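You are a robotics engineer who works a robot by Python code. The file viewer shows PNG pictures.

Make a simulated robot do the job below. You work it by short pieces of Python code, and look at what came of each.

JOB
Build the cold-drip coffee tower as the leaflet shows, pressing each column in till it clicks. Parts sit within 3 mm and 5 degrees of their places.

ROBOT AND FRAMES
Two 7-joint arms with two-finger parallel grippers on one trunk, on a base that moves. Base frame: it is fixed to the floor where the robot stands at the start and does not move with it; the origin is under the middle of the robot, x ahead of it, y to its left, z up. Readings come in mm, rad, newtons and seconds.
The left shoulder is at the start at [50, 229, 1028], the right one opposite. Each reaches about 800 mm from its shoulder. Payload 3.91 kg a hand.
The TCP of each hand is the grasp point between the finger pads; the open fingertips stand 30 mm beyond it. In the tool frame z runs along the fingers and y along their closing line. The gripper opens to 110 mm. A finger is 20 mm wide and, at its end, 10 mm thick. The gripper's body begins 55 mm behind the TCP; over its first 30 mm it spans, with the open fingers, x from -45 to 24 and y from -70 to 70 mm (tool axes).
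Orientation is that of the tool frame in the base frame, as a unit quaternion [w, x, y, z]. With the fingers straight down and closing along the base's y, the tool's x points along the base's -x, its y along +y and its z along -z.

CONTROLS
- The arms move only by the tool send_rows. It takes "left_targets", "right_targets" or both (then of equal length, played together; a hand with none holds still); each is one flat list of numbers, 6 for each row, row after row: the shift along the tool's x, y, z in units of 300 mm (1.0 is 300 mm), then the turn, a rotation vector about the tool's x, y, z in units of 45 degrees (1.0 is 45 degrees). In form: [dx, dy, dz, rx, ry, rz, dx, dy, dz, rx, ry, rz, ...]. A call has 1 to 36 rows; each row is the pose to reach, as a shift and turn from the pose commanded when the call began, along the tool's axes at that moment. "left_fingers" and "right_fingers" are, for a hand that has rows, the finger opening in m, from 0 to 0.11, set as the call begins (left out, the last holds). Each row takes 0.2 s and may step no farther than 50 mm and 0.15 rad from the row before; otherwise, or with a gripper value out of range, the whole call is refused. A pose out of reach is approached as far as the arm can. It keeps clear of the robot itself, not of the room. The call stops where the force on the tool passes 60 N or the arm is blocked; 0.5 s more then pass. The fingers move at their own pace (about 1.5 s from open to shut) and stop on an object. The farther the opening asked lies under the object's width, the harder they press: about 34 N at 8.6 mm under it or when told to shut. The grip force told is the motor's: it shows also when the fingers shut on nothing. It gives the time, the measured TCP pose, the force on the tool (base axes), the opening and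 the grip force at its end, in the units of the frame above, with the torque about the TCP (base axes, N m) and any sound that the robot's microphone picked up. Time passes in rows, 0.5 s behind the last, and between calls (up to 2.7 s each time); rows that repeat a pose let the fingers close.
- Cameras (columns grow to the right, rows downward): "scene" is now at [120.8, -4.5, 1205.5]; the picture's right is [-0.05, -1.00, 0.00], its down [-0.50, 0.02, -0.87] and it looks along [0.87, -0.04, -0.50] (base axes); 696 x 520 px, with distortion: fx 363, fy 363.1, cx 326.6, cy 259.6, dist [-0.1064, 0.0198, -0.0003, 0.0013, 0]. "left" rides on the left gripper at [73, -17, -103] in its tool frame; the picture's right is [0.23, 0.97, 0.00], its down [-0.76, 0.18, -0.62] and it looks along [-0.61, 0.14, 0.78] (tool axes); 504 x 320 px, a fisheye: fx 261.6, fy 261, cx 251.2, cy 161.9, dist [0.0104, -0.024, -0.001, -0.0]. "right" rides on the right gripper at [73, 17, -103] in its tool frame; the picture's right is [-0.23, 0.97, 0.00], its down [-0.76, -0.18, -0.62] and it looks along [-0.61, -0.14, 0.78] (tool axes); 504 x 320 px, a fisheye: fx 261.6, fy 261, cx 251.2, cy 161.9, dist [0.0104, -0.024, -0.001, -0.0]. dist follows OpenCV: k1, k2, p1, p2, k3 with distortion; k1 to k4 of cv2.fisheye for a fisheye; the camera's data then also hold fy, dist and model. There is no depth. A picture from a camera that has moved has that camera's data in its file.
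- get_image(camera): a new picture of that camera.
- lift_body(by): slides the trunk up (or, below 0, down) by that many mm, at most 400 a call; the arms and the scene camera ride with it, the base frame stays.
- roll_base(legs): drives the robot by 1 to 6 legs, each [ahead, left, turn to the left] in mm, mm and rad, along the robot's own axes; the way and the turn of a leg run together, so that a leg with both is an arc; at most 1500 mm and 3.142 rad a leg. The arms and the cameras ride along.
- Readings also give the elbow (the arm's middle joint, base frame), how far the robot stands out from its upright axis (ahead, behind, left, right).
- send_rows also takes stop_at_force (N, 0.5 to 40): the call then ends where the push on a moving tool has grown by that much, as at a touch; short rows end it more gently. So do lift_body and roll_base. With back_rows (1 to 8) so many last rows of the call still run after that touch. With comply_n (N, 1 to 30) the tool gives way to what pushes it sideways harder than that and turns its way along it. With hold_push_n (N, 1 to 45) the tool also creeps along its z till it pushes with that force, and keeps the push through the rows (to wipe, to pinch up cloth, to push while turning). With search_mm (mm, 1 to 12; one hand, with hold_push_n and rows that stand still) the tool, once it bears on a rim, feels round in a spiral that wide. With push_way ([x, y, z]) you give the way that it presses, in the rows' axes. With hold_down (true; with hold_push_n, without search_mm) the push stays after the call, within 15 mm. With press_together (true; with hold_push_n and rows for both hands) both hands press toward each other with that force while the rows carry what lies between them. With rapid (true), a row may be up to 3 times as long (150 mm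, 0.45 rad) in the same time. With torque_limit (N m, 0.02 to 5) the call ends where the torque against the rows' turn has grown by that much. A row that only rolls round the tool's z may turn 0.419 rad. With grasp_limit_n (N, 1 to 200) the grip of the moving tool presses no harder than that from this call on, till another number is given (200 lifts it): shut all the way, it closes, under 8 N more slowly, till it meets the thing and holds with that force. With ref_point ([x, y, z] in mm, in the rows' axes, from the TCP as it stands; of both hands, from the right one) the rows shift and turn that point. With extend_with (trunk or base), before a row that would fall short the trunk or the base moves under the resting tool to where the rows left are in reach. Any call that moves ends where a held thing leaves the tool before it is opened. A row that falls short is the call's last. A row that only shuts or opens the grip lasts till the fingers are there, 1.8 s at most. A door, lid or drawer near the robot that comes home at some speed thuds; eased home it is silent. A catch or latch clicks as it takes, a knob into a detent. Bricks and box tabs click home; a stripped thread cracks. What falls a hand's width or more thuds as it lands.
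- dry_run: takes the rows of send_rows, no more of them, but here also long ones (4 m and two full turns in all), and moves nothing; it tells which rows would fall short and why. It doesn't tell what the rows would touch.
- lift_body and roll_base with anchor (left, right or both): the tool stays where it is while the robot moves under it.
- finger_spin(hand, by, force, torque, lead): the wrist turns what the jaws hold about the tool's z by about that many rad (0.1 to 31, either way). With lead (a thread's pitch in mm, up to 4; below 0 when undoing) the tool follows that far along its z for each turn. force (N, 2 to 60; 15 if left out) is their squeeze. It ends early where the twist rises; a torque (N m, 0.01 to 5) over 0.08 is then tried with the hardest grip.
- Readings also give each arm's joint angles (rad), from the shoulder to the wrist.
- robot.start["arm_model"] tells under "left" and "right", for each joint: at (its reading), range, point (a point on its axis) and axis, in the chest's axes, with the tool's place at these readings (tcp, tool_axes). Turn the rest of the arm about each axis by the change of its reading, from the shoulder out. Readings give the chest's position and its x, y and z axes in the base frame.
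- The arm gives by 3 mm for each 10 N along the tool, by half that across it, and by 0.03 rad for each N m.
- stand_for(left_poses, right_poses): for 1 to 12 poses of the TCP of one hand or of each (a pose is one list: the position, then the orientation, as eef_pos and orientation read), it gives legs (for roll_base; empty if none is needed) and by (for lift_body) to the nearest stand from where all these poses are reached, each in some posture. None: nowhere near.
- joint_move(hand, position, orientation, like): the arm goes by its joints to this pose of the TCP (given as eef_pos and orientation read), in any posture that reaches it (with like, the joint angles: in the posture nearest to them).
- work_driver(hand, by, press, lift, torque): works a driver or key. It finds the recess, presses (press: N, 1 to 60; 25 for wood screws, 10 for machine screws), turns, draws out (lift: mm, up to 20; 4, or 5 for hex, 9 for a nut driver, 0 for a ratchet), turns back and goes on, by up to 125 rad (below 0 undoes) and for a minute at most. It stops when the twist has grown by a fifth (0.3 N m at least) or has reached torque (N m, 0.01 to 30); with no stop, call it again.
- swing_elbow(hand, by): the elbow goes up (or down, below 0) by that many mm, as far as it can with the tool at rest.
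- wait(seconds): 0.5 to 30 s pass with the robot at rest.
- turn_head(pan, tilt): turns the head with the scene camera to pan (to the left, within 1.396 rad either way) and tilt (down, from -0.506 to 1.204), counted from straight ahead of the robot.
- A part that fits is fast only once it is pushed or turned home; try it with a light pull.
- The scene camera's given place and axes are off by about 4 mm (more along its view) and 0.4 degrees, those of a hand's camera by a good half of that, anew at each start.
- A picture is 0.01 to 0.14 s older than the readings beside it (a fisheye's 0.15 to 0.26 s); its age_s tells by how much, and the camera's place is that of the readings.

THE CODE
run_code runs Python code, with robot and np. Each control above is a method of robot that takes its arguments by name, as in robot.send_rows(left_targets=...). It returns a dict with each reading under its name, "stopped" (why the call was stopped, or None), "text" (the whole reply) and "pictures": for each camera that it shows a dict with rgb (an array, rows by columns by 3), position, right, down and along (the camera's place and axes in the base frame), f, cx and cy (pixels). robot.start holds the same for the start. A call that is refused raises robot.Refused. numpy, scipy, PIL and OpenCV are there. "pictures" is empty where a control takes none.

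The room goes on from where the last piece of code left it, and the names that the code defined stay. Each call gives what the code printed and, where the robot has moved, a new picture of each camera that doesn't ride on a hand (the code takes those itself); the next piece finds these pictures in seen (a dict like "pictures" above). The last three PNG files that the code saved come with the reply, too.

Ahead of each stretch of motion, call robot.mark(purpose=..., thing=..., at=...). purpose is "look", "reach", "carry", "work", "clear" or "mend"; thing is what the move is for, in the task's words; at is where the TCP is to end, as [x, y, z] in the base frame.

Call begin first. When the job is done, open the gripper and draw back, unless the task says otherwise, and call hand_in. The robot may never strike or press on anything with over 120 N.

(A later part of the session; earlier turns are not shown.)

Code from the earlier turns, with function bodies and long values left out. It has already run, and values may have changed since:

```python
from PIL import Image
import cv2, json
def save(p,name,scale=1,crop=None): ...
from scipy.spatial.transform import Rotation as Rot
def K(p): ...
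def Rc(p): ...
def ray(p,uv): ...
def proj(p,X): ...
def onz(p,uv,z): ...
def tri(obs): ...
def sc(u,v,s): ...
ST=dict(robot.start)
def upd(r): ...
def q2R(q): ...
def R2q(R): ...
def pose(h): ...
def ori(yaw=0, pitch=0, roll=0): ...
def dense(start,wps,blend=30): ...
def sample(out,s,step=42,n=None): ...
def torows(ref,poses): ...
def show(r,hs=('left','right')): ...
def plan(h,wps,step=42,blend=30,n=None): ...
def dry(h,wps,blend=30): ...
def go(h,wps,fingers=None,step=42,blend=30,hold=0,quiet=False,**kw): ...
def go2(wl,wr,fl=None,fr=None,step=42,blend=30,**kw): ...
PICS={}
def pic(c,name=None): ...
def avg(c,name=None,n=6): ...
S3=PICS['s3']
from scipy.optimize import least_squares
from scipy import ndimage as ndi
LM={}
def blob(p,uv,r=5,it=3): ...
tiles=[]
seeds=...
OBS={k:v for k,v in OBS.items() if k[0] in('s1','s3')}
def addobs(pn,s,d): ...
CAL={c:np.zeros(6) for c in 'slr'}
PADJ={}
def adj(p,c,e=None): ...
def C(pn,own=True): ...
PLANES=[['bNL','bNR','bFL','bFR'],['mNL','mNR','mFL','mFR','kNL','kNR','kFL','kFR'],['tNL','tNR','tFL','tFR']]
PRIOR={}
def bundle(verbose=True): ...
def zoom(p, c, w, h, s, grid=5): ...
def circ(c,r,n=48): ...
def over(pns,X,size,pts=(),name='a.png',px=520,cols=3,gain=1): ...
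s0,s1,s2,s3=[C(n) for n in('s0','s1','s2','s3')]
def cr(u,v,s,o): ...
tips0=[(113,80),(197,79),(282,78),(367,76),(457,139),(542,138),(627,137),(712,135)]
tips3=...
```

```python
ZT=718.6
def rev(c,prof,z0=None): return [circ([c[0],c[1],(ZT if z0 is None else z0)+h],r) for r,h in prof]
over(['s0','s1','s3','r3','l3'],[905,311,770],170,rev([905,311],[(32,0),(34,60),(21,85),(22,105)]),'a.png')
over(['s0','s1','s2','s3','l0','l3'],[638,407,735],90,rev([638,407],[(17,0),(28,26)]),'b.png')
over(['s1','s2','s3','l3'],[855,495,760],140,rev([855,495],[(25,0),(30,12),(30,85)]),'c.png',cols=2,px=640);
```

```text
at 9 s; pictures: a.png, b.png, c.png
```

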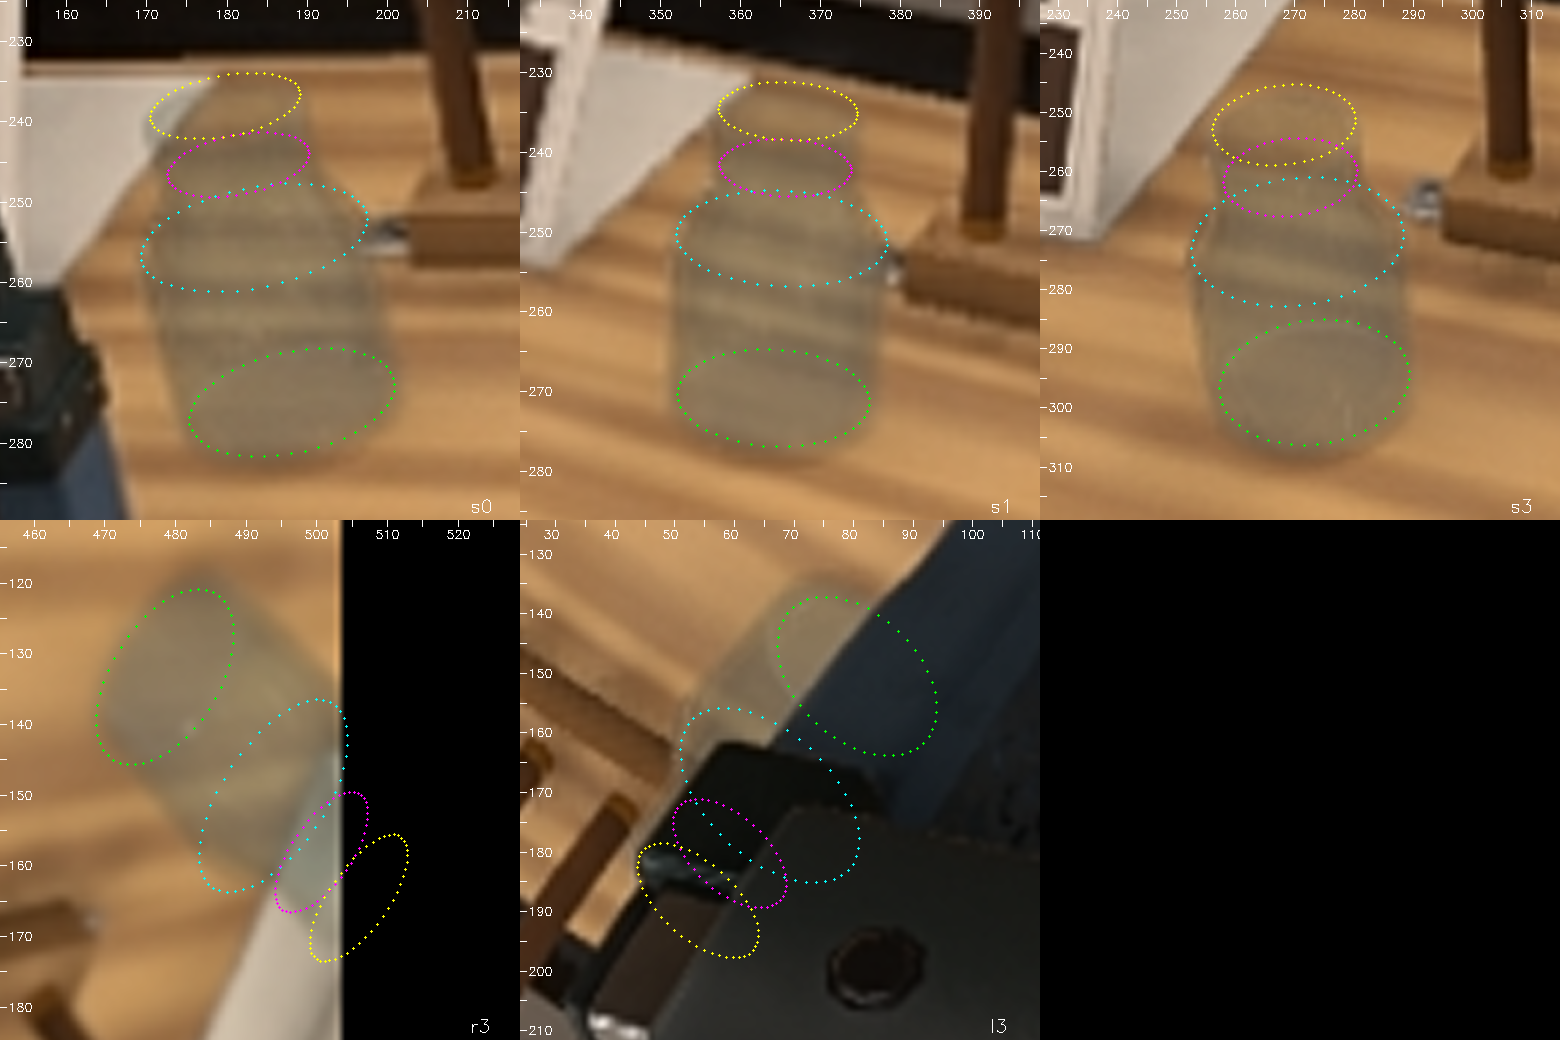

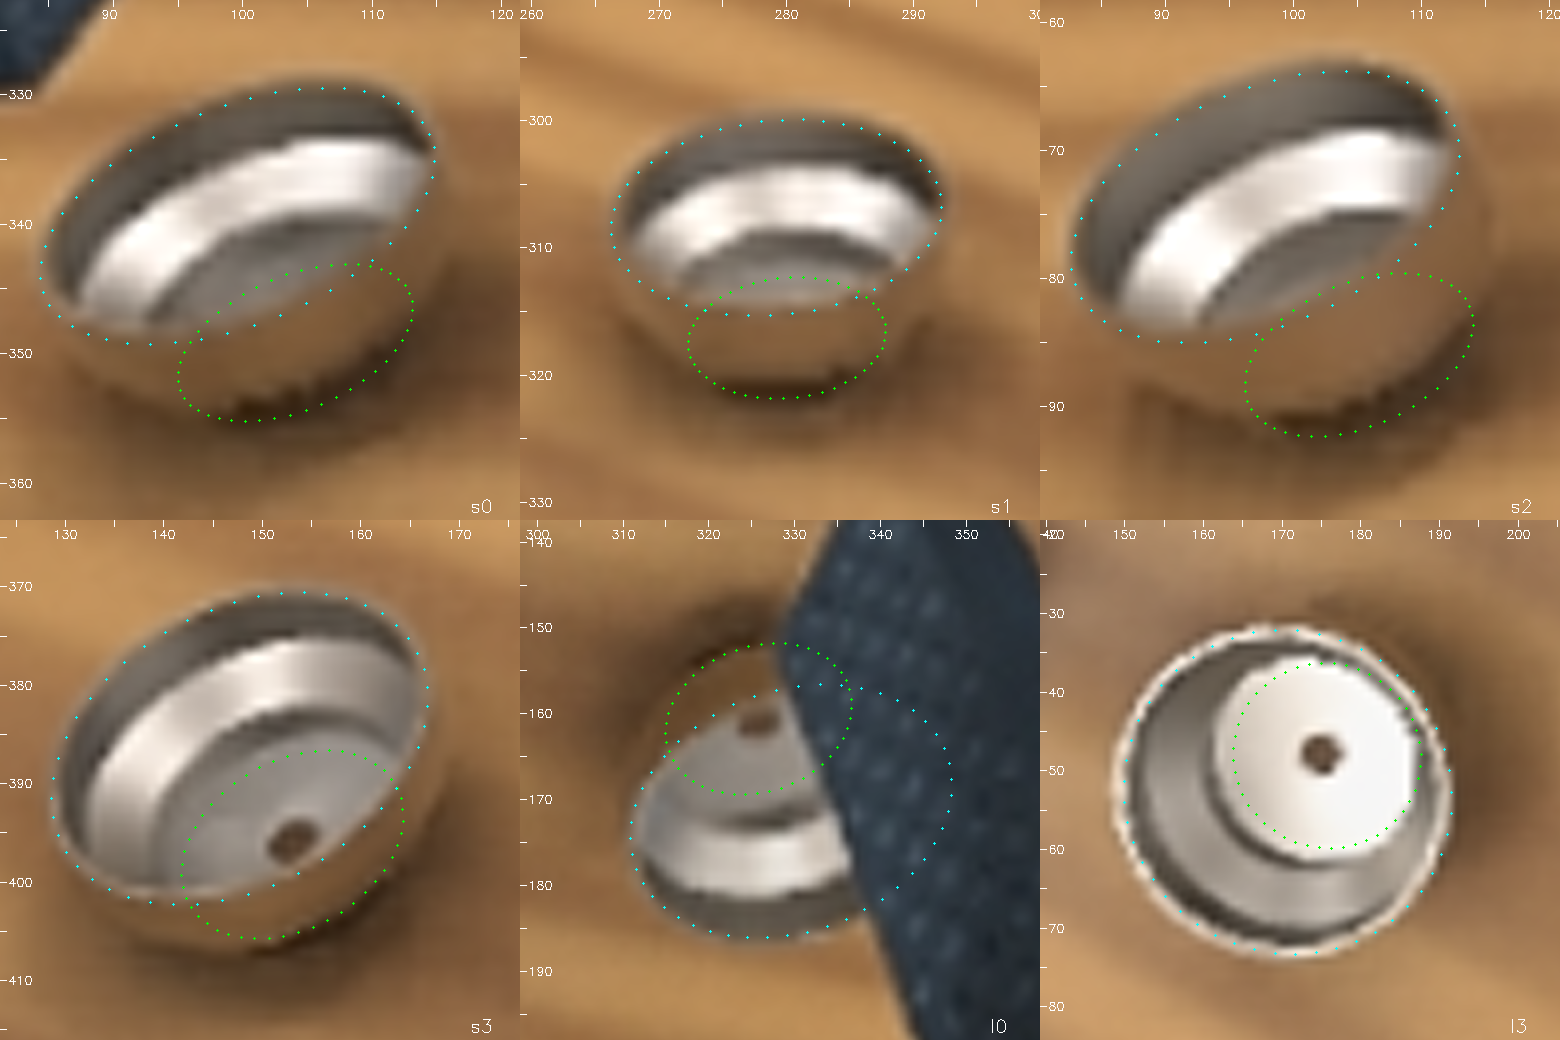

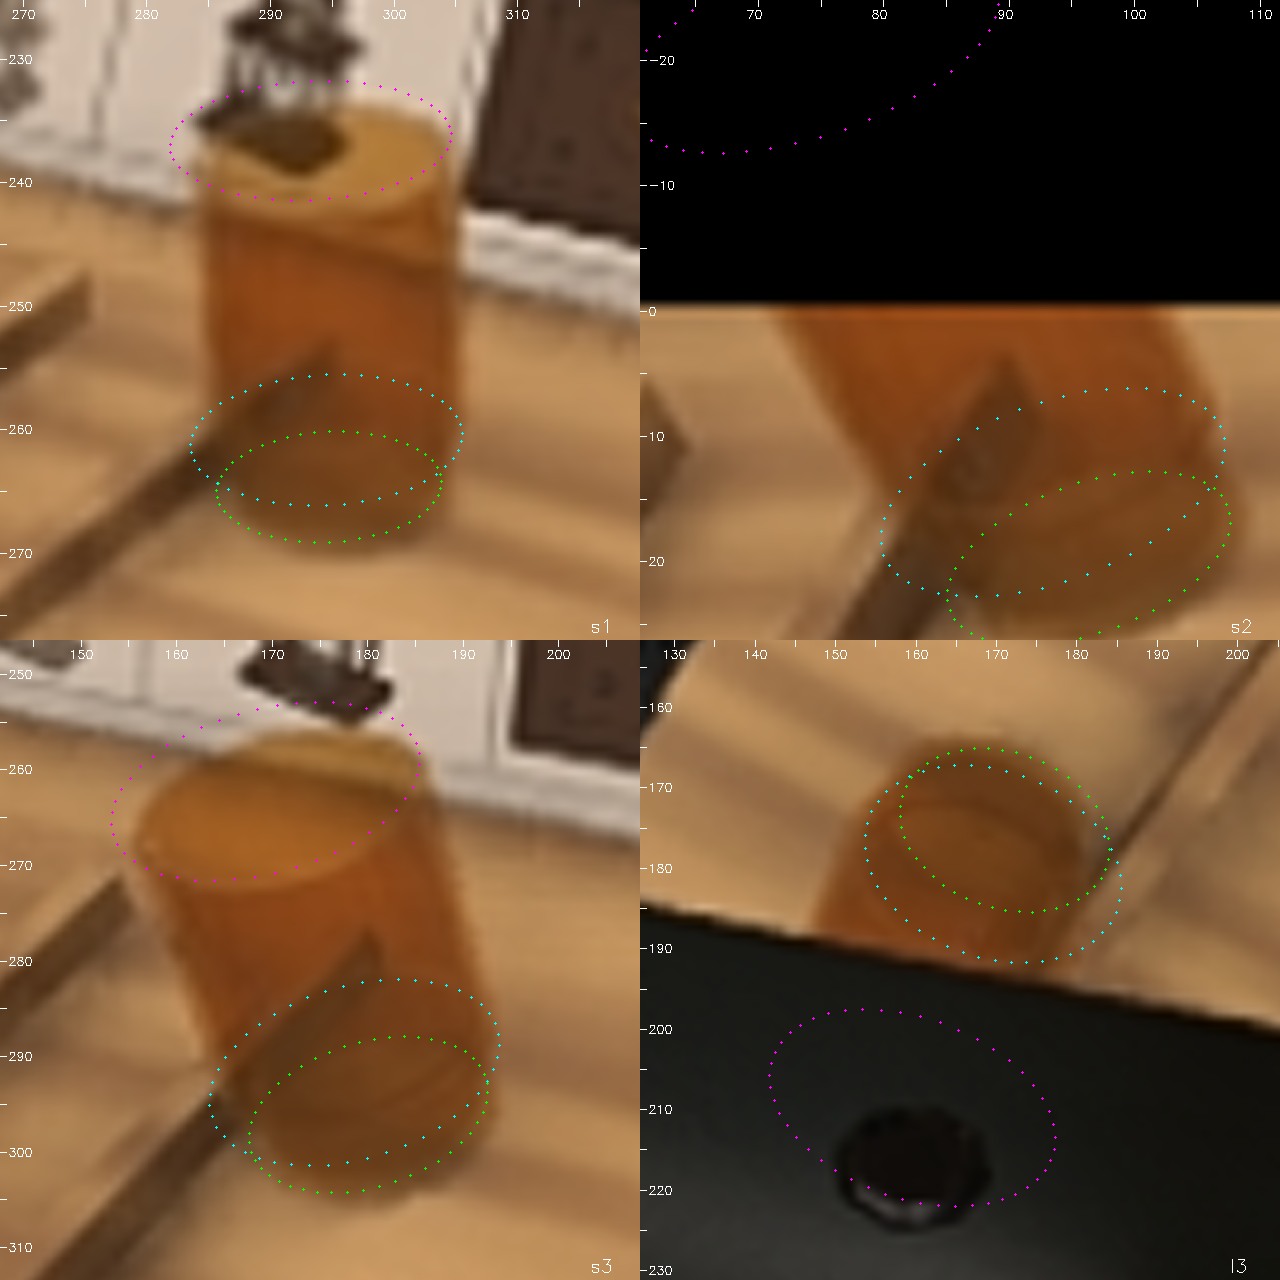

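```python
def fitcirc(pns,c,r,fixz=True,fixr=False,arc=None,search=2.5,it=4,sign=0,quiet=False):
    x=np.array([*c,r],float); a=np.linspace(0,2*np.pi,72,endpoint=False) if arc is None else np.radians(np.linspace(*arc,60))
    cams=[C(p) if isinstance(p,str) else p for p in pns]
    def pts(x,da=0): return np.c_[x[0]+x[3]*np.cos(a+da),x[1]+x[3]*np.sin(a+da),np.full(len(a),x[2])]
    free=[0,1]+([] if fixz else [2])+([] if fixr else [3])
    for k in range(it):
        E=[]
        for p in cams:
            u=proj(p,pts(x)); t=proj(p,pts(x,1e-3))-u; n=np.c_[t[:,1],-t[:,0]]; n/=np.linalg.norm(n,axis=1)[:,None]
            n*=np.sign(((u-proj(p,x[:3]))*n).sum(1))[:,None]
            sr=search if k<2 else min(search,1.5)
            o=np.arange(-sr,sr+.01,.1); im=p['rgb'].astype(float)
            def smp(o): 
                q=u[:,None]+n[:,None]*o[None,:,None]; return np.stack([ndi.map_coordinates(im[...,ch],[q[...,1],q[...,0]],order=1,mode='nearest') for ch in range(3)],-1)
            d=smp(o+.7)-smp(o-.7); g=np.linalg.norm(d,axis=-1) if not sign else np.clip(sign*d.mean(-1),0,None)
            j=g.argmax(1); w=np.clip(g.max(1)/30,0,1)*((j>0)&(j<len(o)-1))
            E.append((u+n*o[j][:,None],n,w))
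        def f(y):
            z=x.copy(); z[free]=y
            return np.concatenate([((proj(p,pts(z))-e)*n).sum(1)*w for p,(e,n,w) in zip(cams,E)])
        s=least_squares(f,x[free],loss='cauchy',f_scale=.3); x[free]=s.x
    if not quiet: print('circle',x,'med',np.median(np.abs(s.fun)).round(2))
    return x
cB=np.mean([LM[n] for n in PLANES[0]],0); cM=np.mean([LM[n] for n in PLANES[1]],0); cT=np.mean([LM[n] for n in PLANES[2]],0)
print(cB,cM,cT)
fitcirc(['s0','s1','s2','s3','r3'],cB,36,fixz=False)
fitcirc(['s0','s1','s2','s3','l3','l0'],cM,26)
fitcirc(['s0','s1','s3','r3'],cT,13.5)
fl=fitcirc(['s0','s2','r0','r3'],[601.5,-267,721],24,fixz=False)
di=fitcirc(['s3','r3'],[712.8,-266,728],28,fixz=False)
li=fitcirc(['s3','s1','r3'],[851,-268,732],28,fixz=False)
over(['s0','s2','r3'],[601,-267,745],100,rev(fl,[(fl[3],fl[2]-ZT),(5.5,45),(5.5,58)]),'a.png')
over(['s1','s3','r3'],[712,-267,735],90,rev(di,[(di[3],di[2]-ZT),(7,10),(7,24)]),'b.png')
a=over(['s1','s3','r3'],[851,-268,728],90,rev(li,[(li[3],li[2]-ZT),(li[3],3)]),None)
b=over(['s0','s1','s3'],[1030,-292,740],110,rev([1020,-291],[(13,0),(20,20),(20,38)]),None)
Image.fromarray(np.vstack([a,b])).save('c.png')
```

```text
[700.47  -1.86 743.57] [688.13 238.01 730.9 ] [862.42  -7.8  730.38]
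circle [700.53  -1.9  743.49  36.41] med 0.1
circle [688.05 237.86 730.9   25.69] med 0.1
circle [861.46  -7.67 730.38  13.22] med 0.11
circle [ 603.23 -267.12  721.62   25.25] med 0.1
circle [ 716.39 -268.16  726.86   29.72] med 0.1
circle [ 850.16 -266.67  734.     29.52] med 0.11
at 9 s; pictures: a.png, b.png, c.png
```

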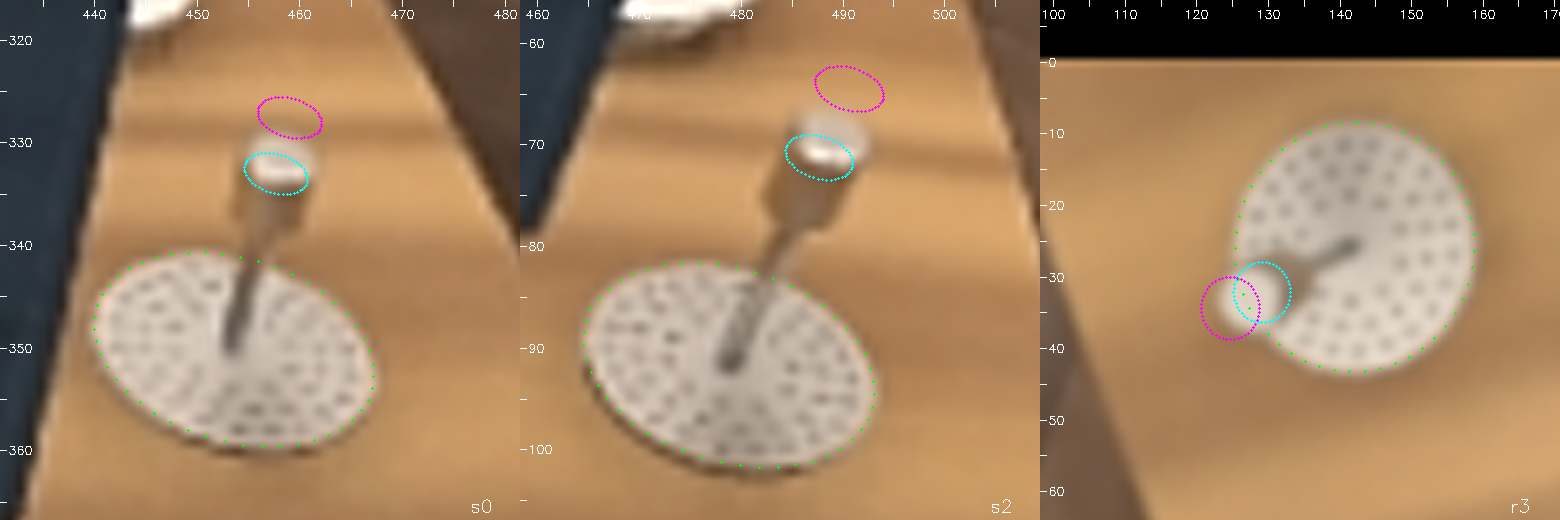

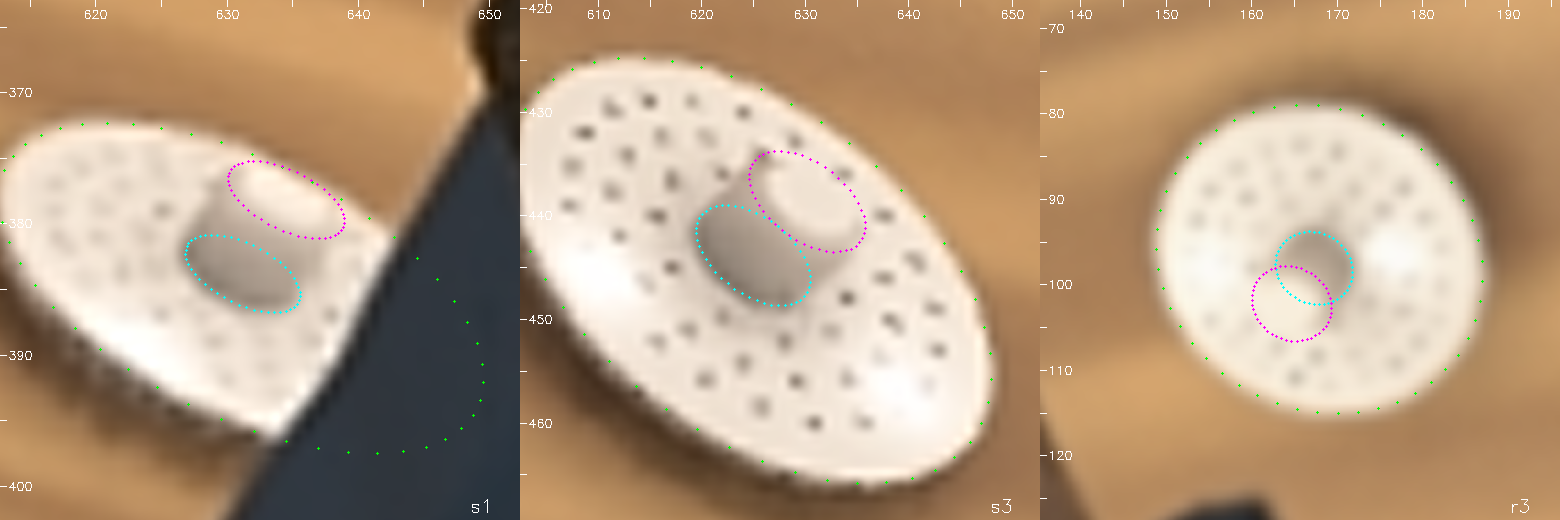

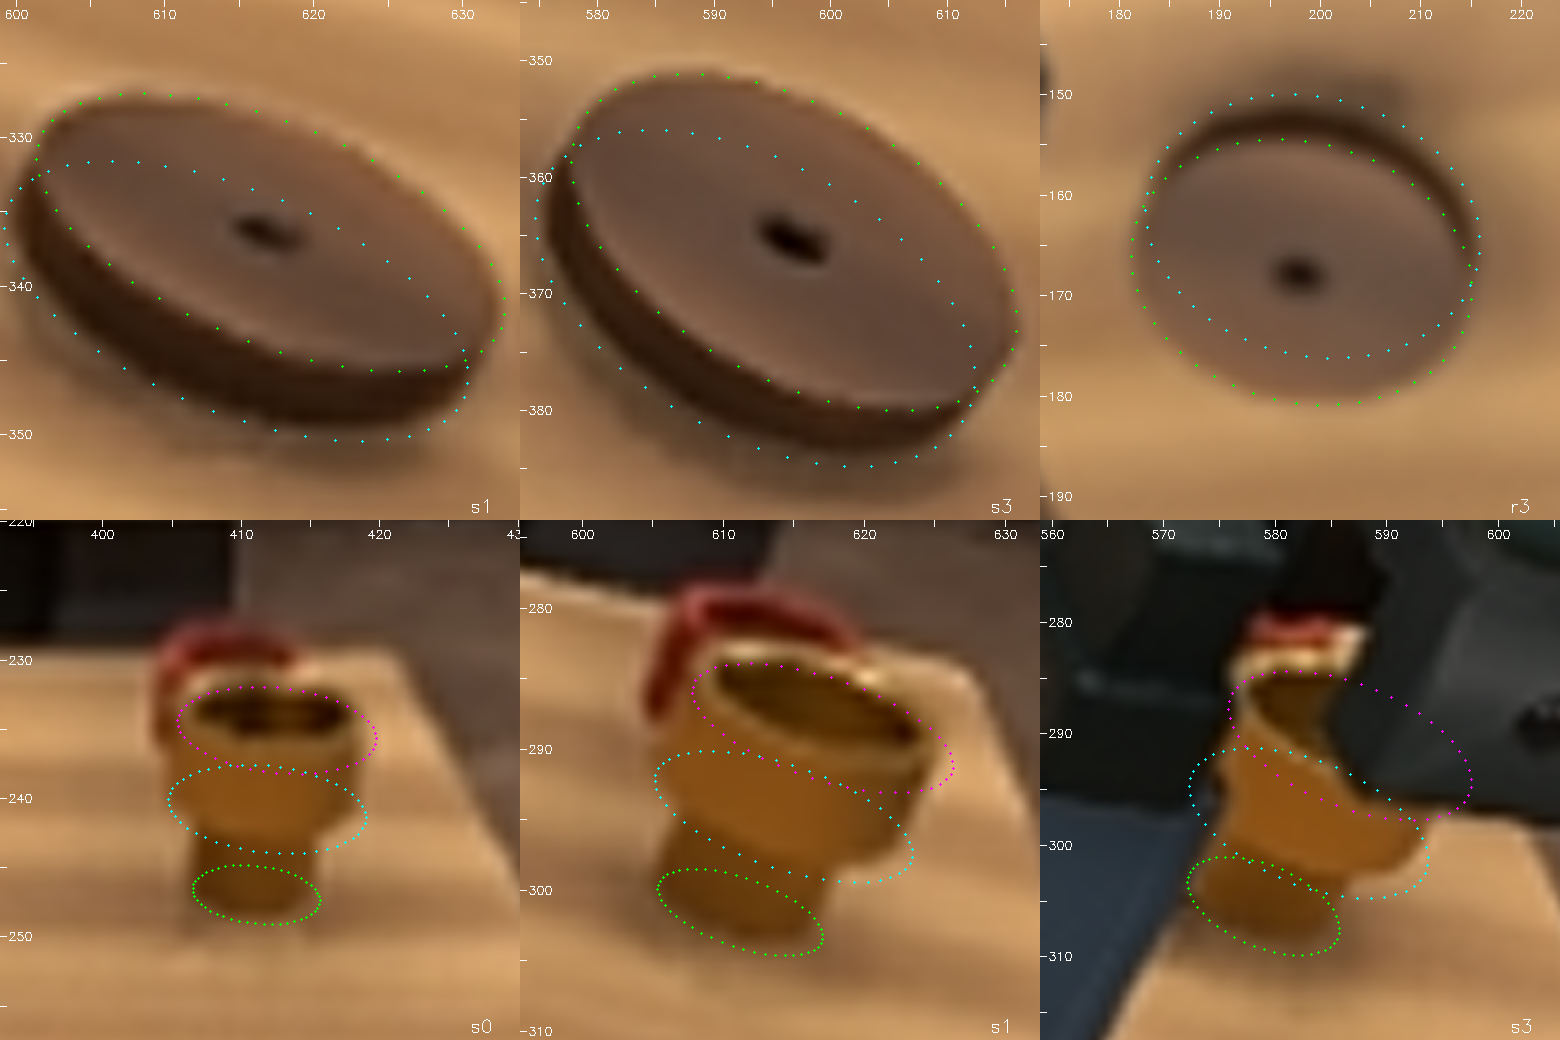

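```python
print('table edge',onz(s2,[sc(650,233,2),sc(300,233,2)],ZT))
robot.mark(purpose='reach',thing='carafe',at=[901,310,872])
r=upd(robot.roll_base(legs=[[62,0,0]])); show(r); print(ST['robot x, y, heading'])
if not r['stopped']:
    wl=[([880,325,925],ori()),([901,310,872],ori())]; wr=[([660,-300,900],ori())]
    a=dry('left',wl); b=dry('right',wr)
    if 'every row is in reach' in a['text'] and 'every row is in reach' in b['text']:
        go2(wl,wr,fl=90,fr=40)
        avg('left','l4');avg('scene','s4');avg('right','r4')
        over(['l4','s4','s3'],[901,310,775],150,rev([901,310],[(34,2),(34,58),(23,101)]),'a.png')
        save(PICS['l4'],'l.png',2.5)
```

```text
table edge [[542.84   1.62 718.6 ]
 [553.94 299.76 718.6 ]]
t 9.9 stopped: None
  left [638.7 489.1 964.2] z [0.003, -0.004, -1.0] y [-0.341, 0.94, -0.004] F [-0.7, -0.4, 0.1] T [-0.01, -0.01, -0.02] open 110.2 grip 0.1
  right [ 728.2 -126.8  965.1] z [0.0, -0.002, -1.0] y [-0.002, 1.0, -0.002] F [0.7, -0.8, 0.0] T [0.06, -0.01, 0.01] open 110.1 grip 0.0
[350.8, 48.7, 0.002]
11 rows; every row is in reach
8 rows; every row is in reach
t 12.4 stopped: None
  left [901.5 310.4 869.5] z [0.002, -0.002, -1.0] y [-0.004, 1.0, -0.002] F [0.4, 0.9, -0.9] T [0.02, 0.02, -0.02] open 89.9 grip 0.0
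  right [ 660.5 -300.1  900.9] z [0.002, -0.002, -1.0] y [-0.002, 1.0, -0.002] F [0.1, -0.4, -0.1] T [-0.01, 0.01, -0.01] open 40.0 grip 0.0
  > left joints allow a turn about the tool's z of: [3.491, -2.443]
  > right joints allow a turn about the tool's z of: [5.236, -0.524]
at 12 s; pictures: scene, a.png, l.png
```

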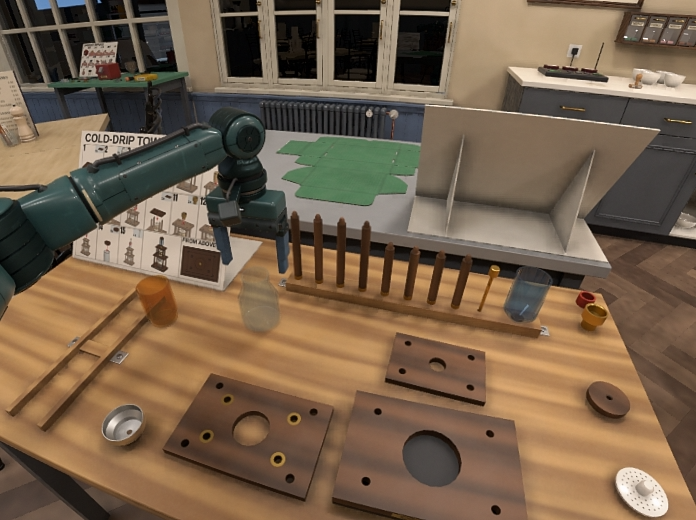

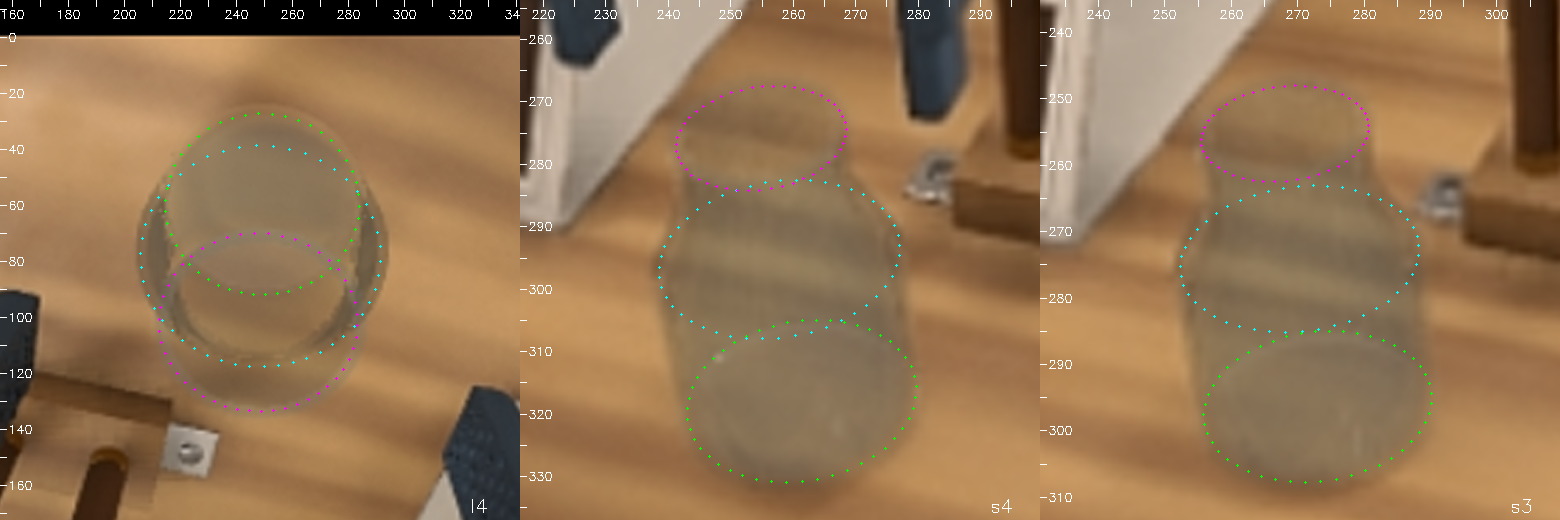

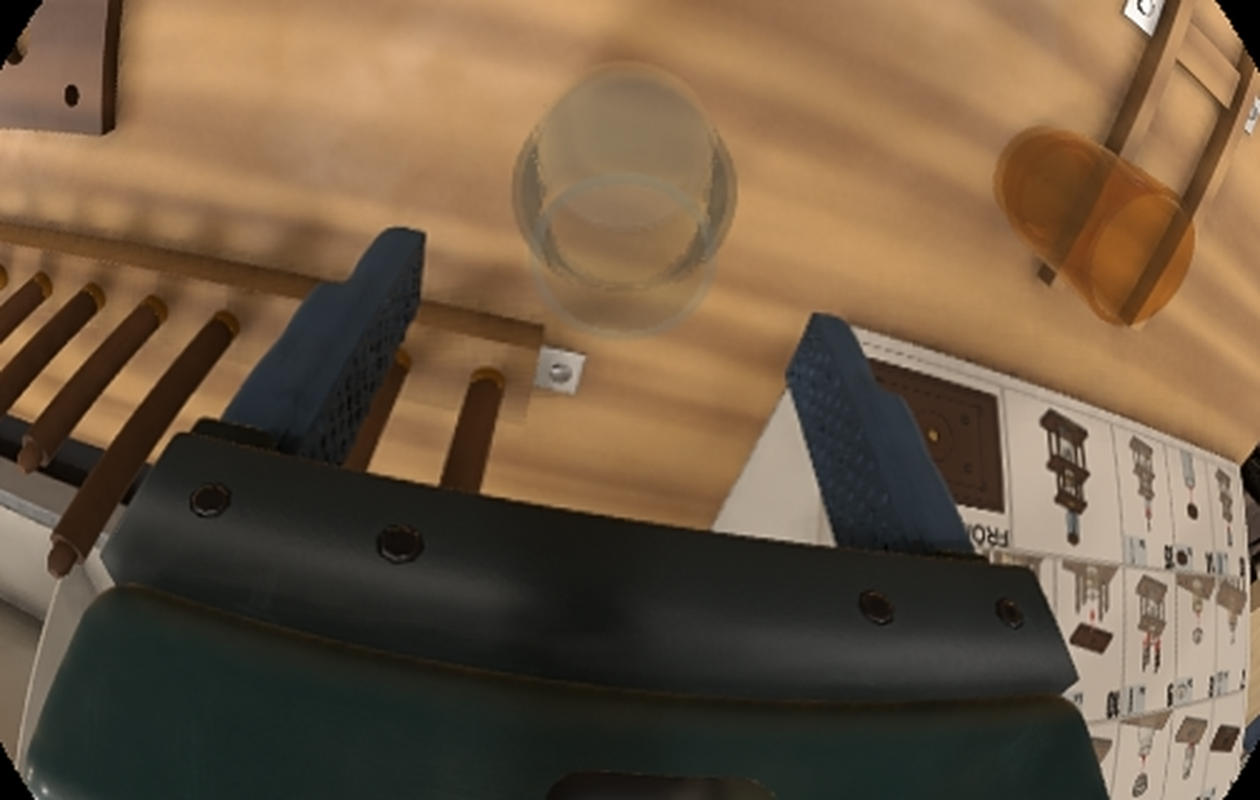

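```python
PICS['l0']['tcp']=(np.array(robot.start['left_eef_pos']),q2R(robot.start['left_orientation']));PICS['r0']['tcp']=(np.array(robot.start['right_eef_pos']),q2R(robot.start['right_orientation']))
for n in ['l0','l3','l4','r0','r3','r4']:
    p=PICS[n]; t,R=p['tcp']; print(n,p['position'],R.inv().apply(p['position']-t),(R.inv()*Rot.from_matrix(Rc(p))).as_rotvec()*1000)
r=robot.get_image(camera='left'); print(r['text'])
fitcirc(['l4','s4','s3'],[901,310,821],23.5,fixz=False,search=2)
fitcirc(['l4'],[901,310,ZT+2],35,fixr=True,arc=(125,235),search=4)
over(['l4','s4'],[901,310,775],140,rev([900.3,310.3],[(35,1),(35,58),(23.5,103)]),'a.png',px=780)
Image.fromarray(PICS['l4']['rgb'][120:280,330:504][::-1,::-1]).resize((174*8,160*8),Image.LANCZOS).save('b.png')
```

```text
l0 [ 432.6  239.  1022.2] [  73.35  -18.85 -104.25] [-569.34 -453.05 1288.85]
l3 [ 516.3  447.5 1068.3] [  73.53  -18.21 -103.32] [-568.   -451.11 1287.21]
l4 [829.3 292.5 974.8] [  72.06  -17.82 -105.41] [-564.53 -450.78 1289.57]
r0 [ 303.3 -160.1 1068.8] [  74.6    14.89 -104.43] [-481.82 -601.17 1723.23]
r3 [ 593.4 -111.2 1069.7] [  74.57   14.74 -105.23] [-479.86 -599.82 1724.75]
r4 [ 585.7 -283.8 1003.4] [  74.56   16.24 -102.68] [-477.97 -603.66 1724.2 ]
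taken
circle [900.18 310.28 821.84  24.12] med 0.06
circle [898.48 309.52 720.6   35.  ] med 0.04
at 12 s; pictures: a.png, b.png
```

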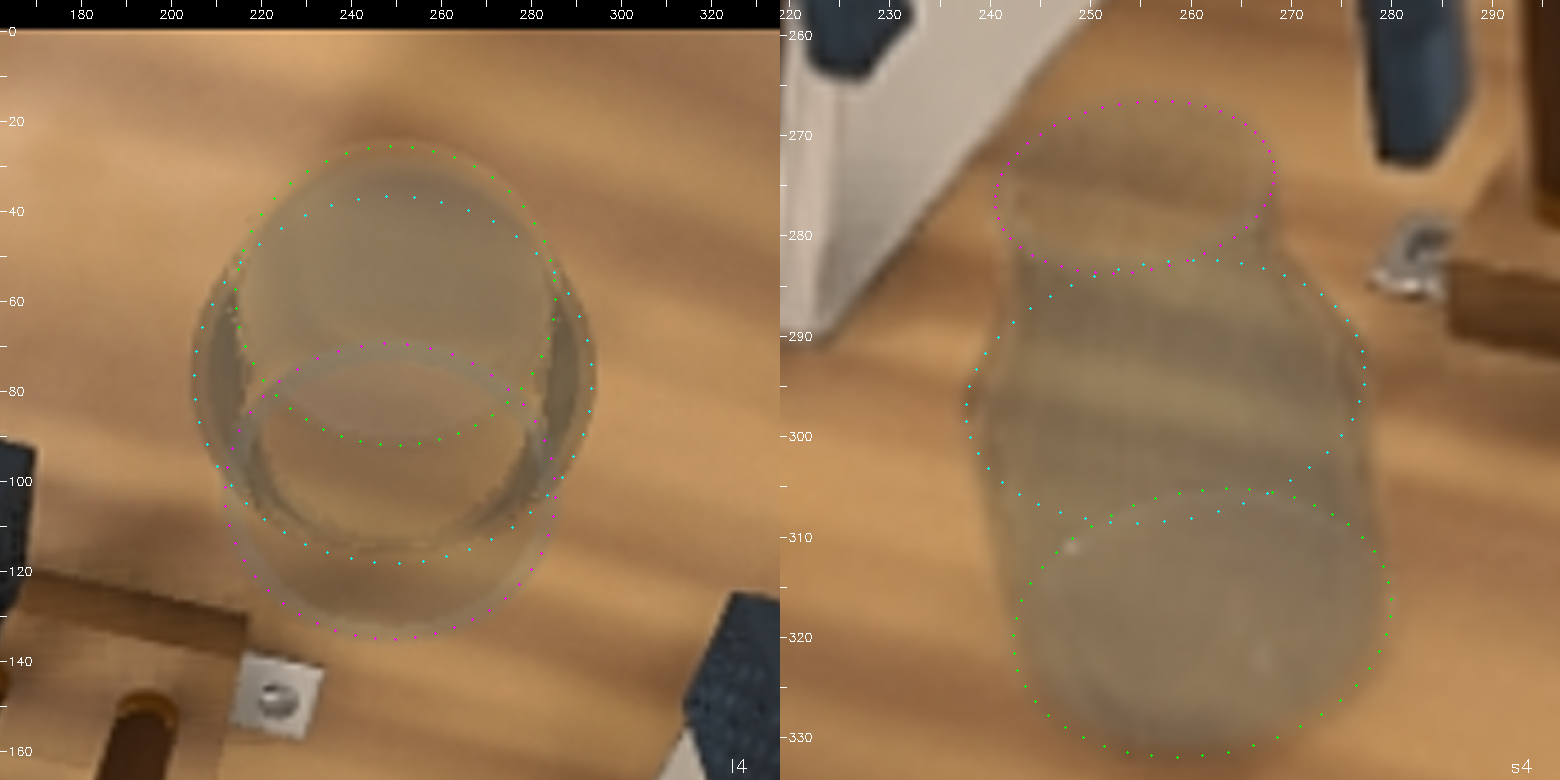

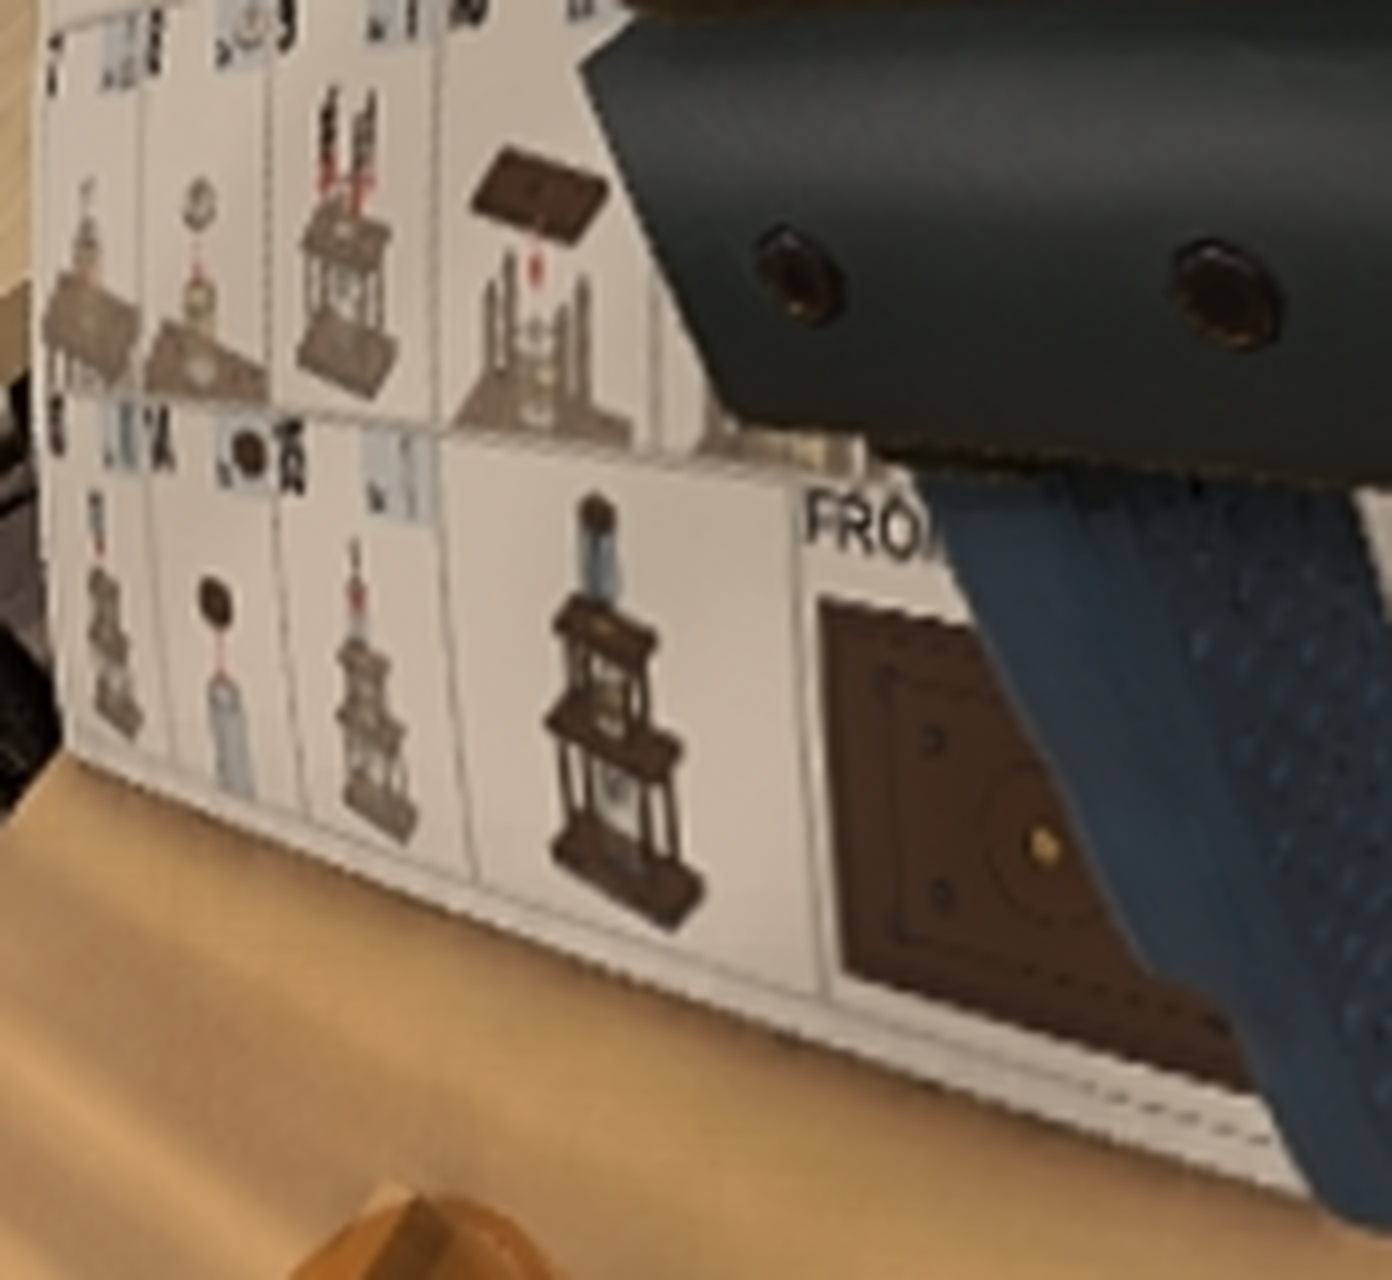

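```python
def _off(ns): return Rot.concatenate([PICS[n]['tcp'][1].inv()*Rot.from_matrix(Rc(PICS[n])) for n in ns]).mean()
def _mir(R): return Rot.from_matrix(np.diag([1,-1,1.])@R.as_matrix()@np.diag([-1,1,1.]))
oL,oR=_off(['l0','l3','l4']),_off(['r0','r3','r4']); print((oL.inv()*_mir(oR)).as_rotvec()*1000)
oL=Rot.concatenate([oL,_mir(oR)]).mean(); OFF={'left':(np.array([73.2,-17,-103.3]),oL),'right':(np.array([73.2,17,-103.3]),_mir(oL))}
def rawpose(h): return np.array(ST[h+'_eef_pos'],float),q2R(ST[h+'_orientation'])
def tcp_of(p,h):
    R=Rot.from_matrix(Rc(p))*OFF[h][1].inv(); return np.array(p['position'],float)-R.apply(OFF[h][0]),R
_PC={}
def upd(r):
    _PC.clear()
    for k,v in r.items():
        if k!='pictures': ST[k]=v
    return r
def pose(h):
    if h not in _PC: _PC[h]=tcp_of(robot.get_image(camera=h)['pictures'][h],h)
    return _PC[h]
def pic(c,name=None):
    p=robot.get_image(camera=c)['pictures'][c]
    if c!='scene': p['tcp']=tcp_of(p,c); p['raw']=rawpose(c); p['open']=ST[c+'_opening']
    if name: PICS[name]=p
    return p
def avg(c,name=None,n=3):
    ps=[pic(c) for i in range(n)]; p=dict(ps[-1]); p['rgb']=np.mean([q['rgb'] for q in ps],0).round().astype(np.uint8)
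    if name: PICS[name]=p
    return p
def grip(h,w,**kw):
    r=upd(robot.send_rows(**{h+'_targets':[0.]*6,h+'_fingers':w/1000},**kw)); show(r,h); return r
print(pose('left')[0],pose('right')[0])
robot.mark(purpose='reach',thing='carafe',at=[900,310.2,782])
go('left',[([900,310.2,782],ori())],step=30)
grip('left',0,grasp_limit_n=20)
G=pose('left'); avg('left','l5'); save(PICS['l5'],'l.png',2.5); print(rawpose('left')[0])
```

```text
[ 0.68 -0.03 -1.87]
[902.44 309.41 871.45] [ 659.08 -301.15  900.28]
t 14.1 stopped: None
  left [900.15 310.78 781.2 ] z [-0.0, 0.006, -1.0] y [0.004, 1.0, 0.006] F [0.1, 0.4, -0.2] T [0.01, -0.02, -0.01] open 89.9 grip 0.0
  > left joints allow a turn about the tool's z of: [3.491, -2.443]
t 15.2 stopped: None
  left [899.73 310.98 781.9 ] z [-0.0, 0.006, -1.0] y [0.002, 1.0, 0.006] F [-0.2, 0.0, -0.1] T [-0.03, 0.01, -0.01] open 71.6 grip 18.7
  > left joints allow a turn about the tool's z of: [3.491, -2.443]
[898.5 309.8 781.5]
at 15 s; pictures: scene, l.png
```

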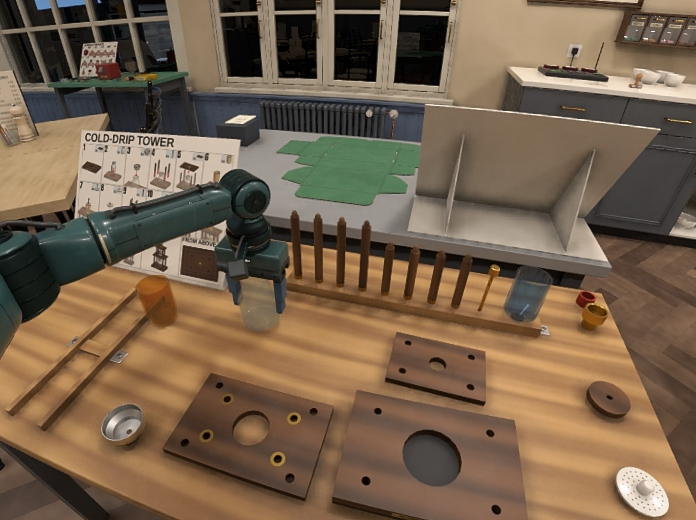

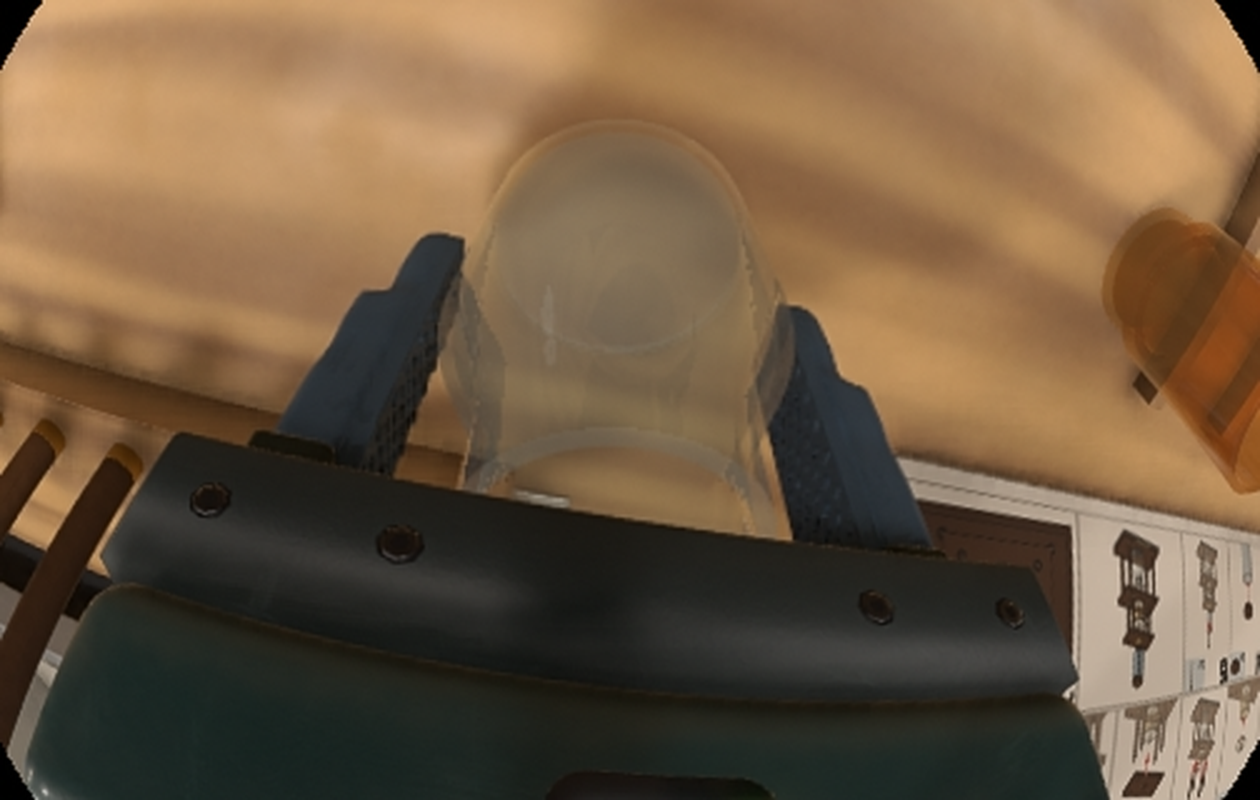

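```python
robot.mark(purpose='carry',thing='carafe',at=[700.5,-1.9,790])
upd(robot.turn_head(pan=0.05,tilt=0.68))
go('left',[([895,305,845],ori()),([705,5,845],ori()),([700.3,-1.9,817],ori())])
avg('left','l6');avg('scene','s6'); print(rawpose('left')[0])
def autoobs(pn,names,tol=2.5):
    p=C(pn); got=[]
    for n in names:
        uv=proj(p,LM[n]); rr=max(3,int(round(p['f']*6/np.linalg.norm(LM[n]-p['position'])))+(0 if n[0]=='k' else 1))
        b=blob(p,uv,rr)
        if b is not None and np.linalg.norm(b-uv)<tol: OBS[pn,n]=b; got.append((n,(b-uv).round(1).tolist()))
    print(pn,got)
for pn in['s4','s6','l6','l4','r4']: autoobs(pn,[n for n in LM if n!='lid'])
save(PICS['l6'],'l.png',2.5);save(PICS['r4'],'r.png',2.5)
t=pose('left')[0]
over(['l6','s6'],[700,-2,760],130,[circ([t[0],t[1],t[2]-63.3],36),circ(cB,36.5)],'a.png',px=780);
```

```text
t 19.2 stopped: None
  left [703.19  -2.33 818.47] z [-0.002, -0.005, -1.0] y [0.001, 1.0, -0.005] F [-0.3, 0.0, -2.1] T [0.02, 0.0, 0.02] open 71.5 grip 19.5
  > left joints allow a turn about the tool's z of: [4.538, -1.396]
[700.4  -2.1 818.2]
s4 [('bNL', [-0.0, 0.1]), ('bNR', [0.1, 0.1]), ('bFL', [0.0, -0.2]), ('bFR', [-0.2, -0.1]), ('mNL', [0.1, -0.1]), ('mNR', [0.1, -0.2]), ('mFL', [0.0, -0.1]), ('mFR', [-0.0, -0.3]), ('kNL', [-0.0, 0.0]), ('kNR', [0.0, -0.0]), ('kFL', [-0.2, -0.1]), ('kFR', [-0.1, -0.1]), ('tNL', [0.0, -0.2]), ('tNR', [0.1, 0.1]), ('tFL', [-0.1, 0.4]), ('tFR', [0.0, 0.2])]
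s6 [('bNL', [0.0, 0.5]), ('bNR', [0.1, 0.5]), ('bFL', [0.1, 0.1]), ('mNL', [-0.1, 0.2]), ('mNR', [-0.1, 0.3]), ('mFL', [-0.1, 0.2]), ('mFR', [0.1, 0.1]), ('kNL', [-0.3, 0.3]), ('kNR', [-0.1, 0.3]), ('kFL', [-0.1, 0.3]), ('kFR', [-0.1, 0.3])]
l6 [('bNR', [1.5, 1.2]), ('tNR', [0.2, -1.9])]
l4 [('tFL', [0.9, -0.1])]
r4 [('bNR', [-1.5, -0.1]), ('bFR', [-1.4, -0.2]), ('tNL', [-1.2, -0.2]), ('tNR', [-1.3, -0.0]), ('tFL', [-0.9, 0.5])]
at 19 s; pictures: scene, l.png, r.png, a.png
```

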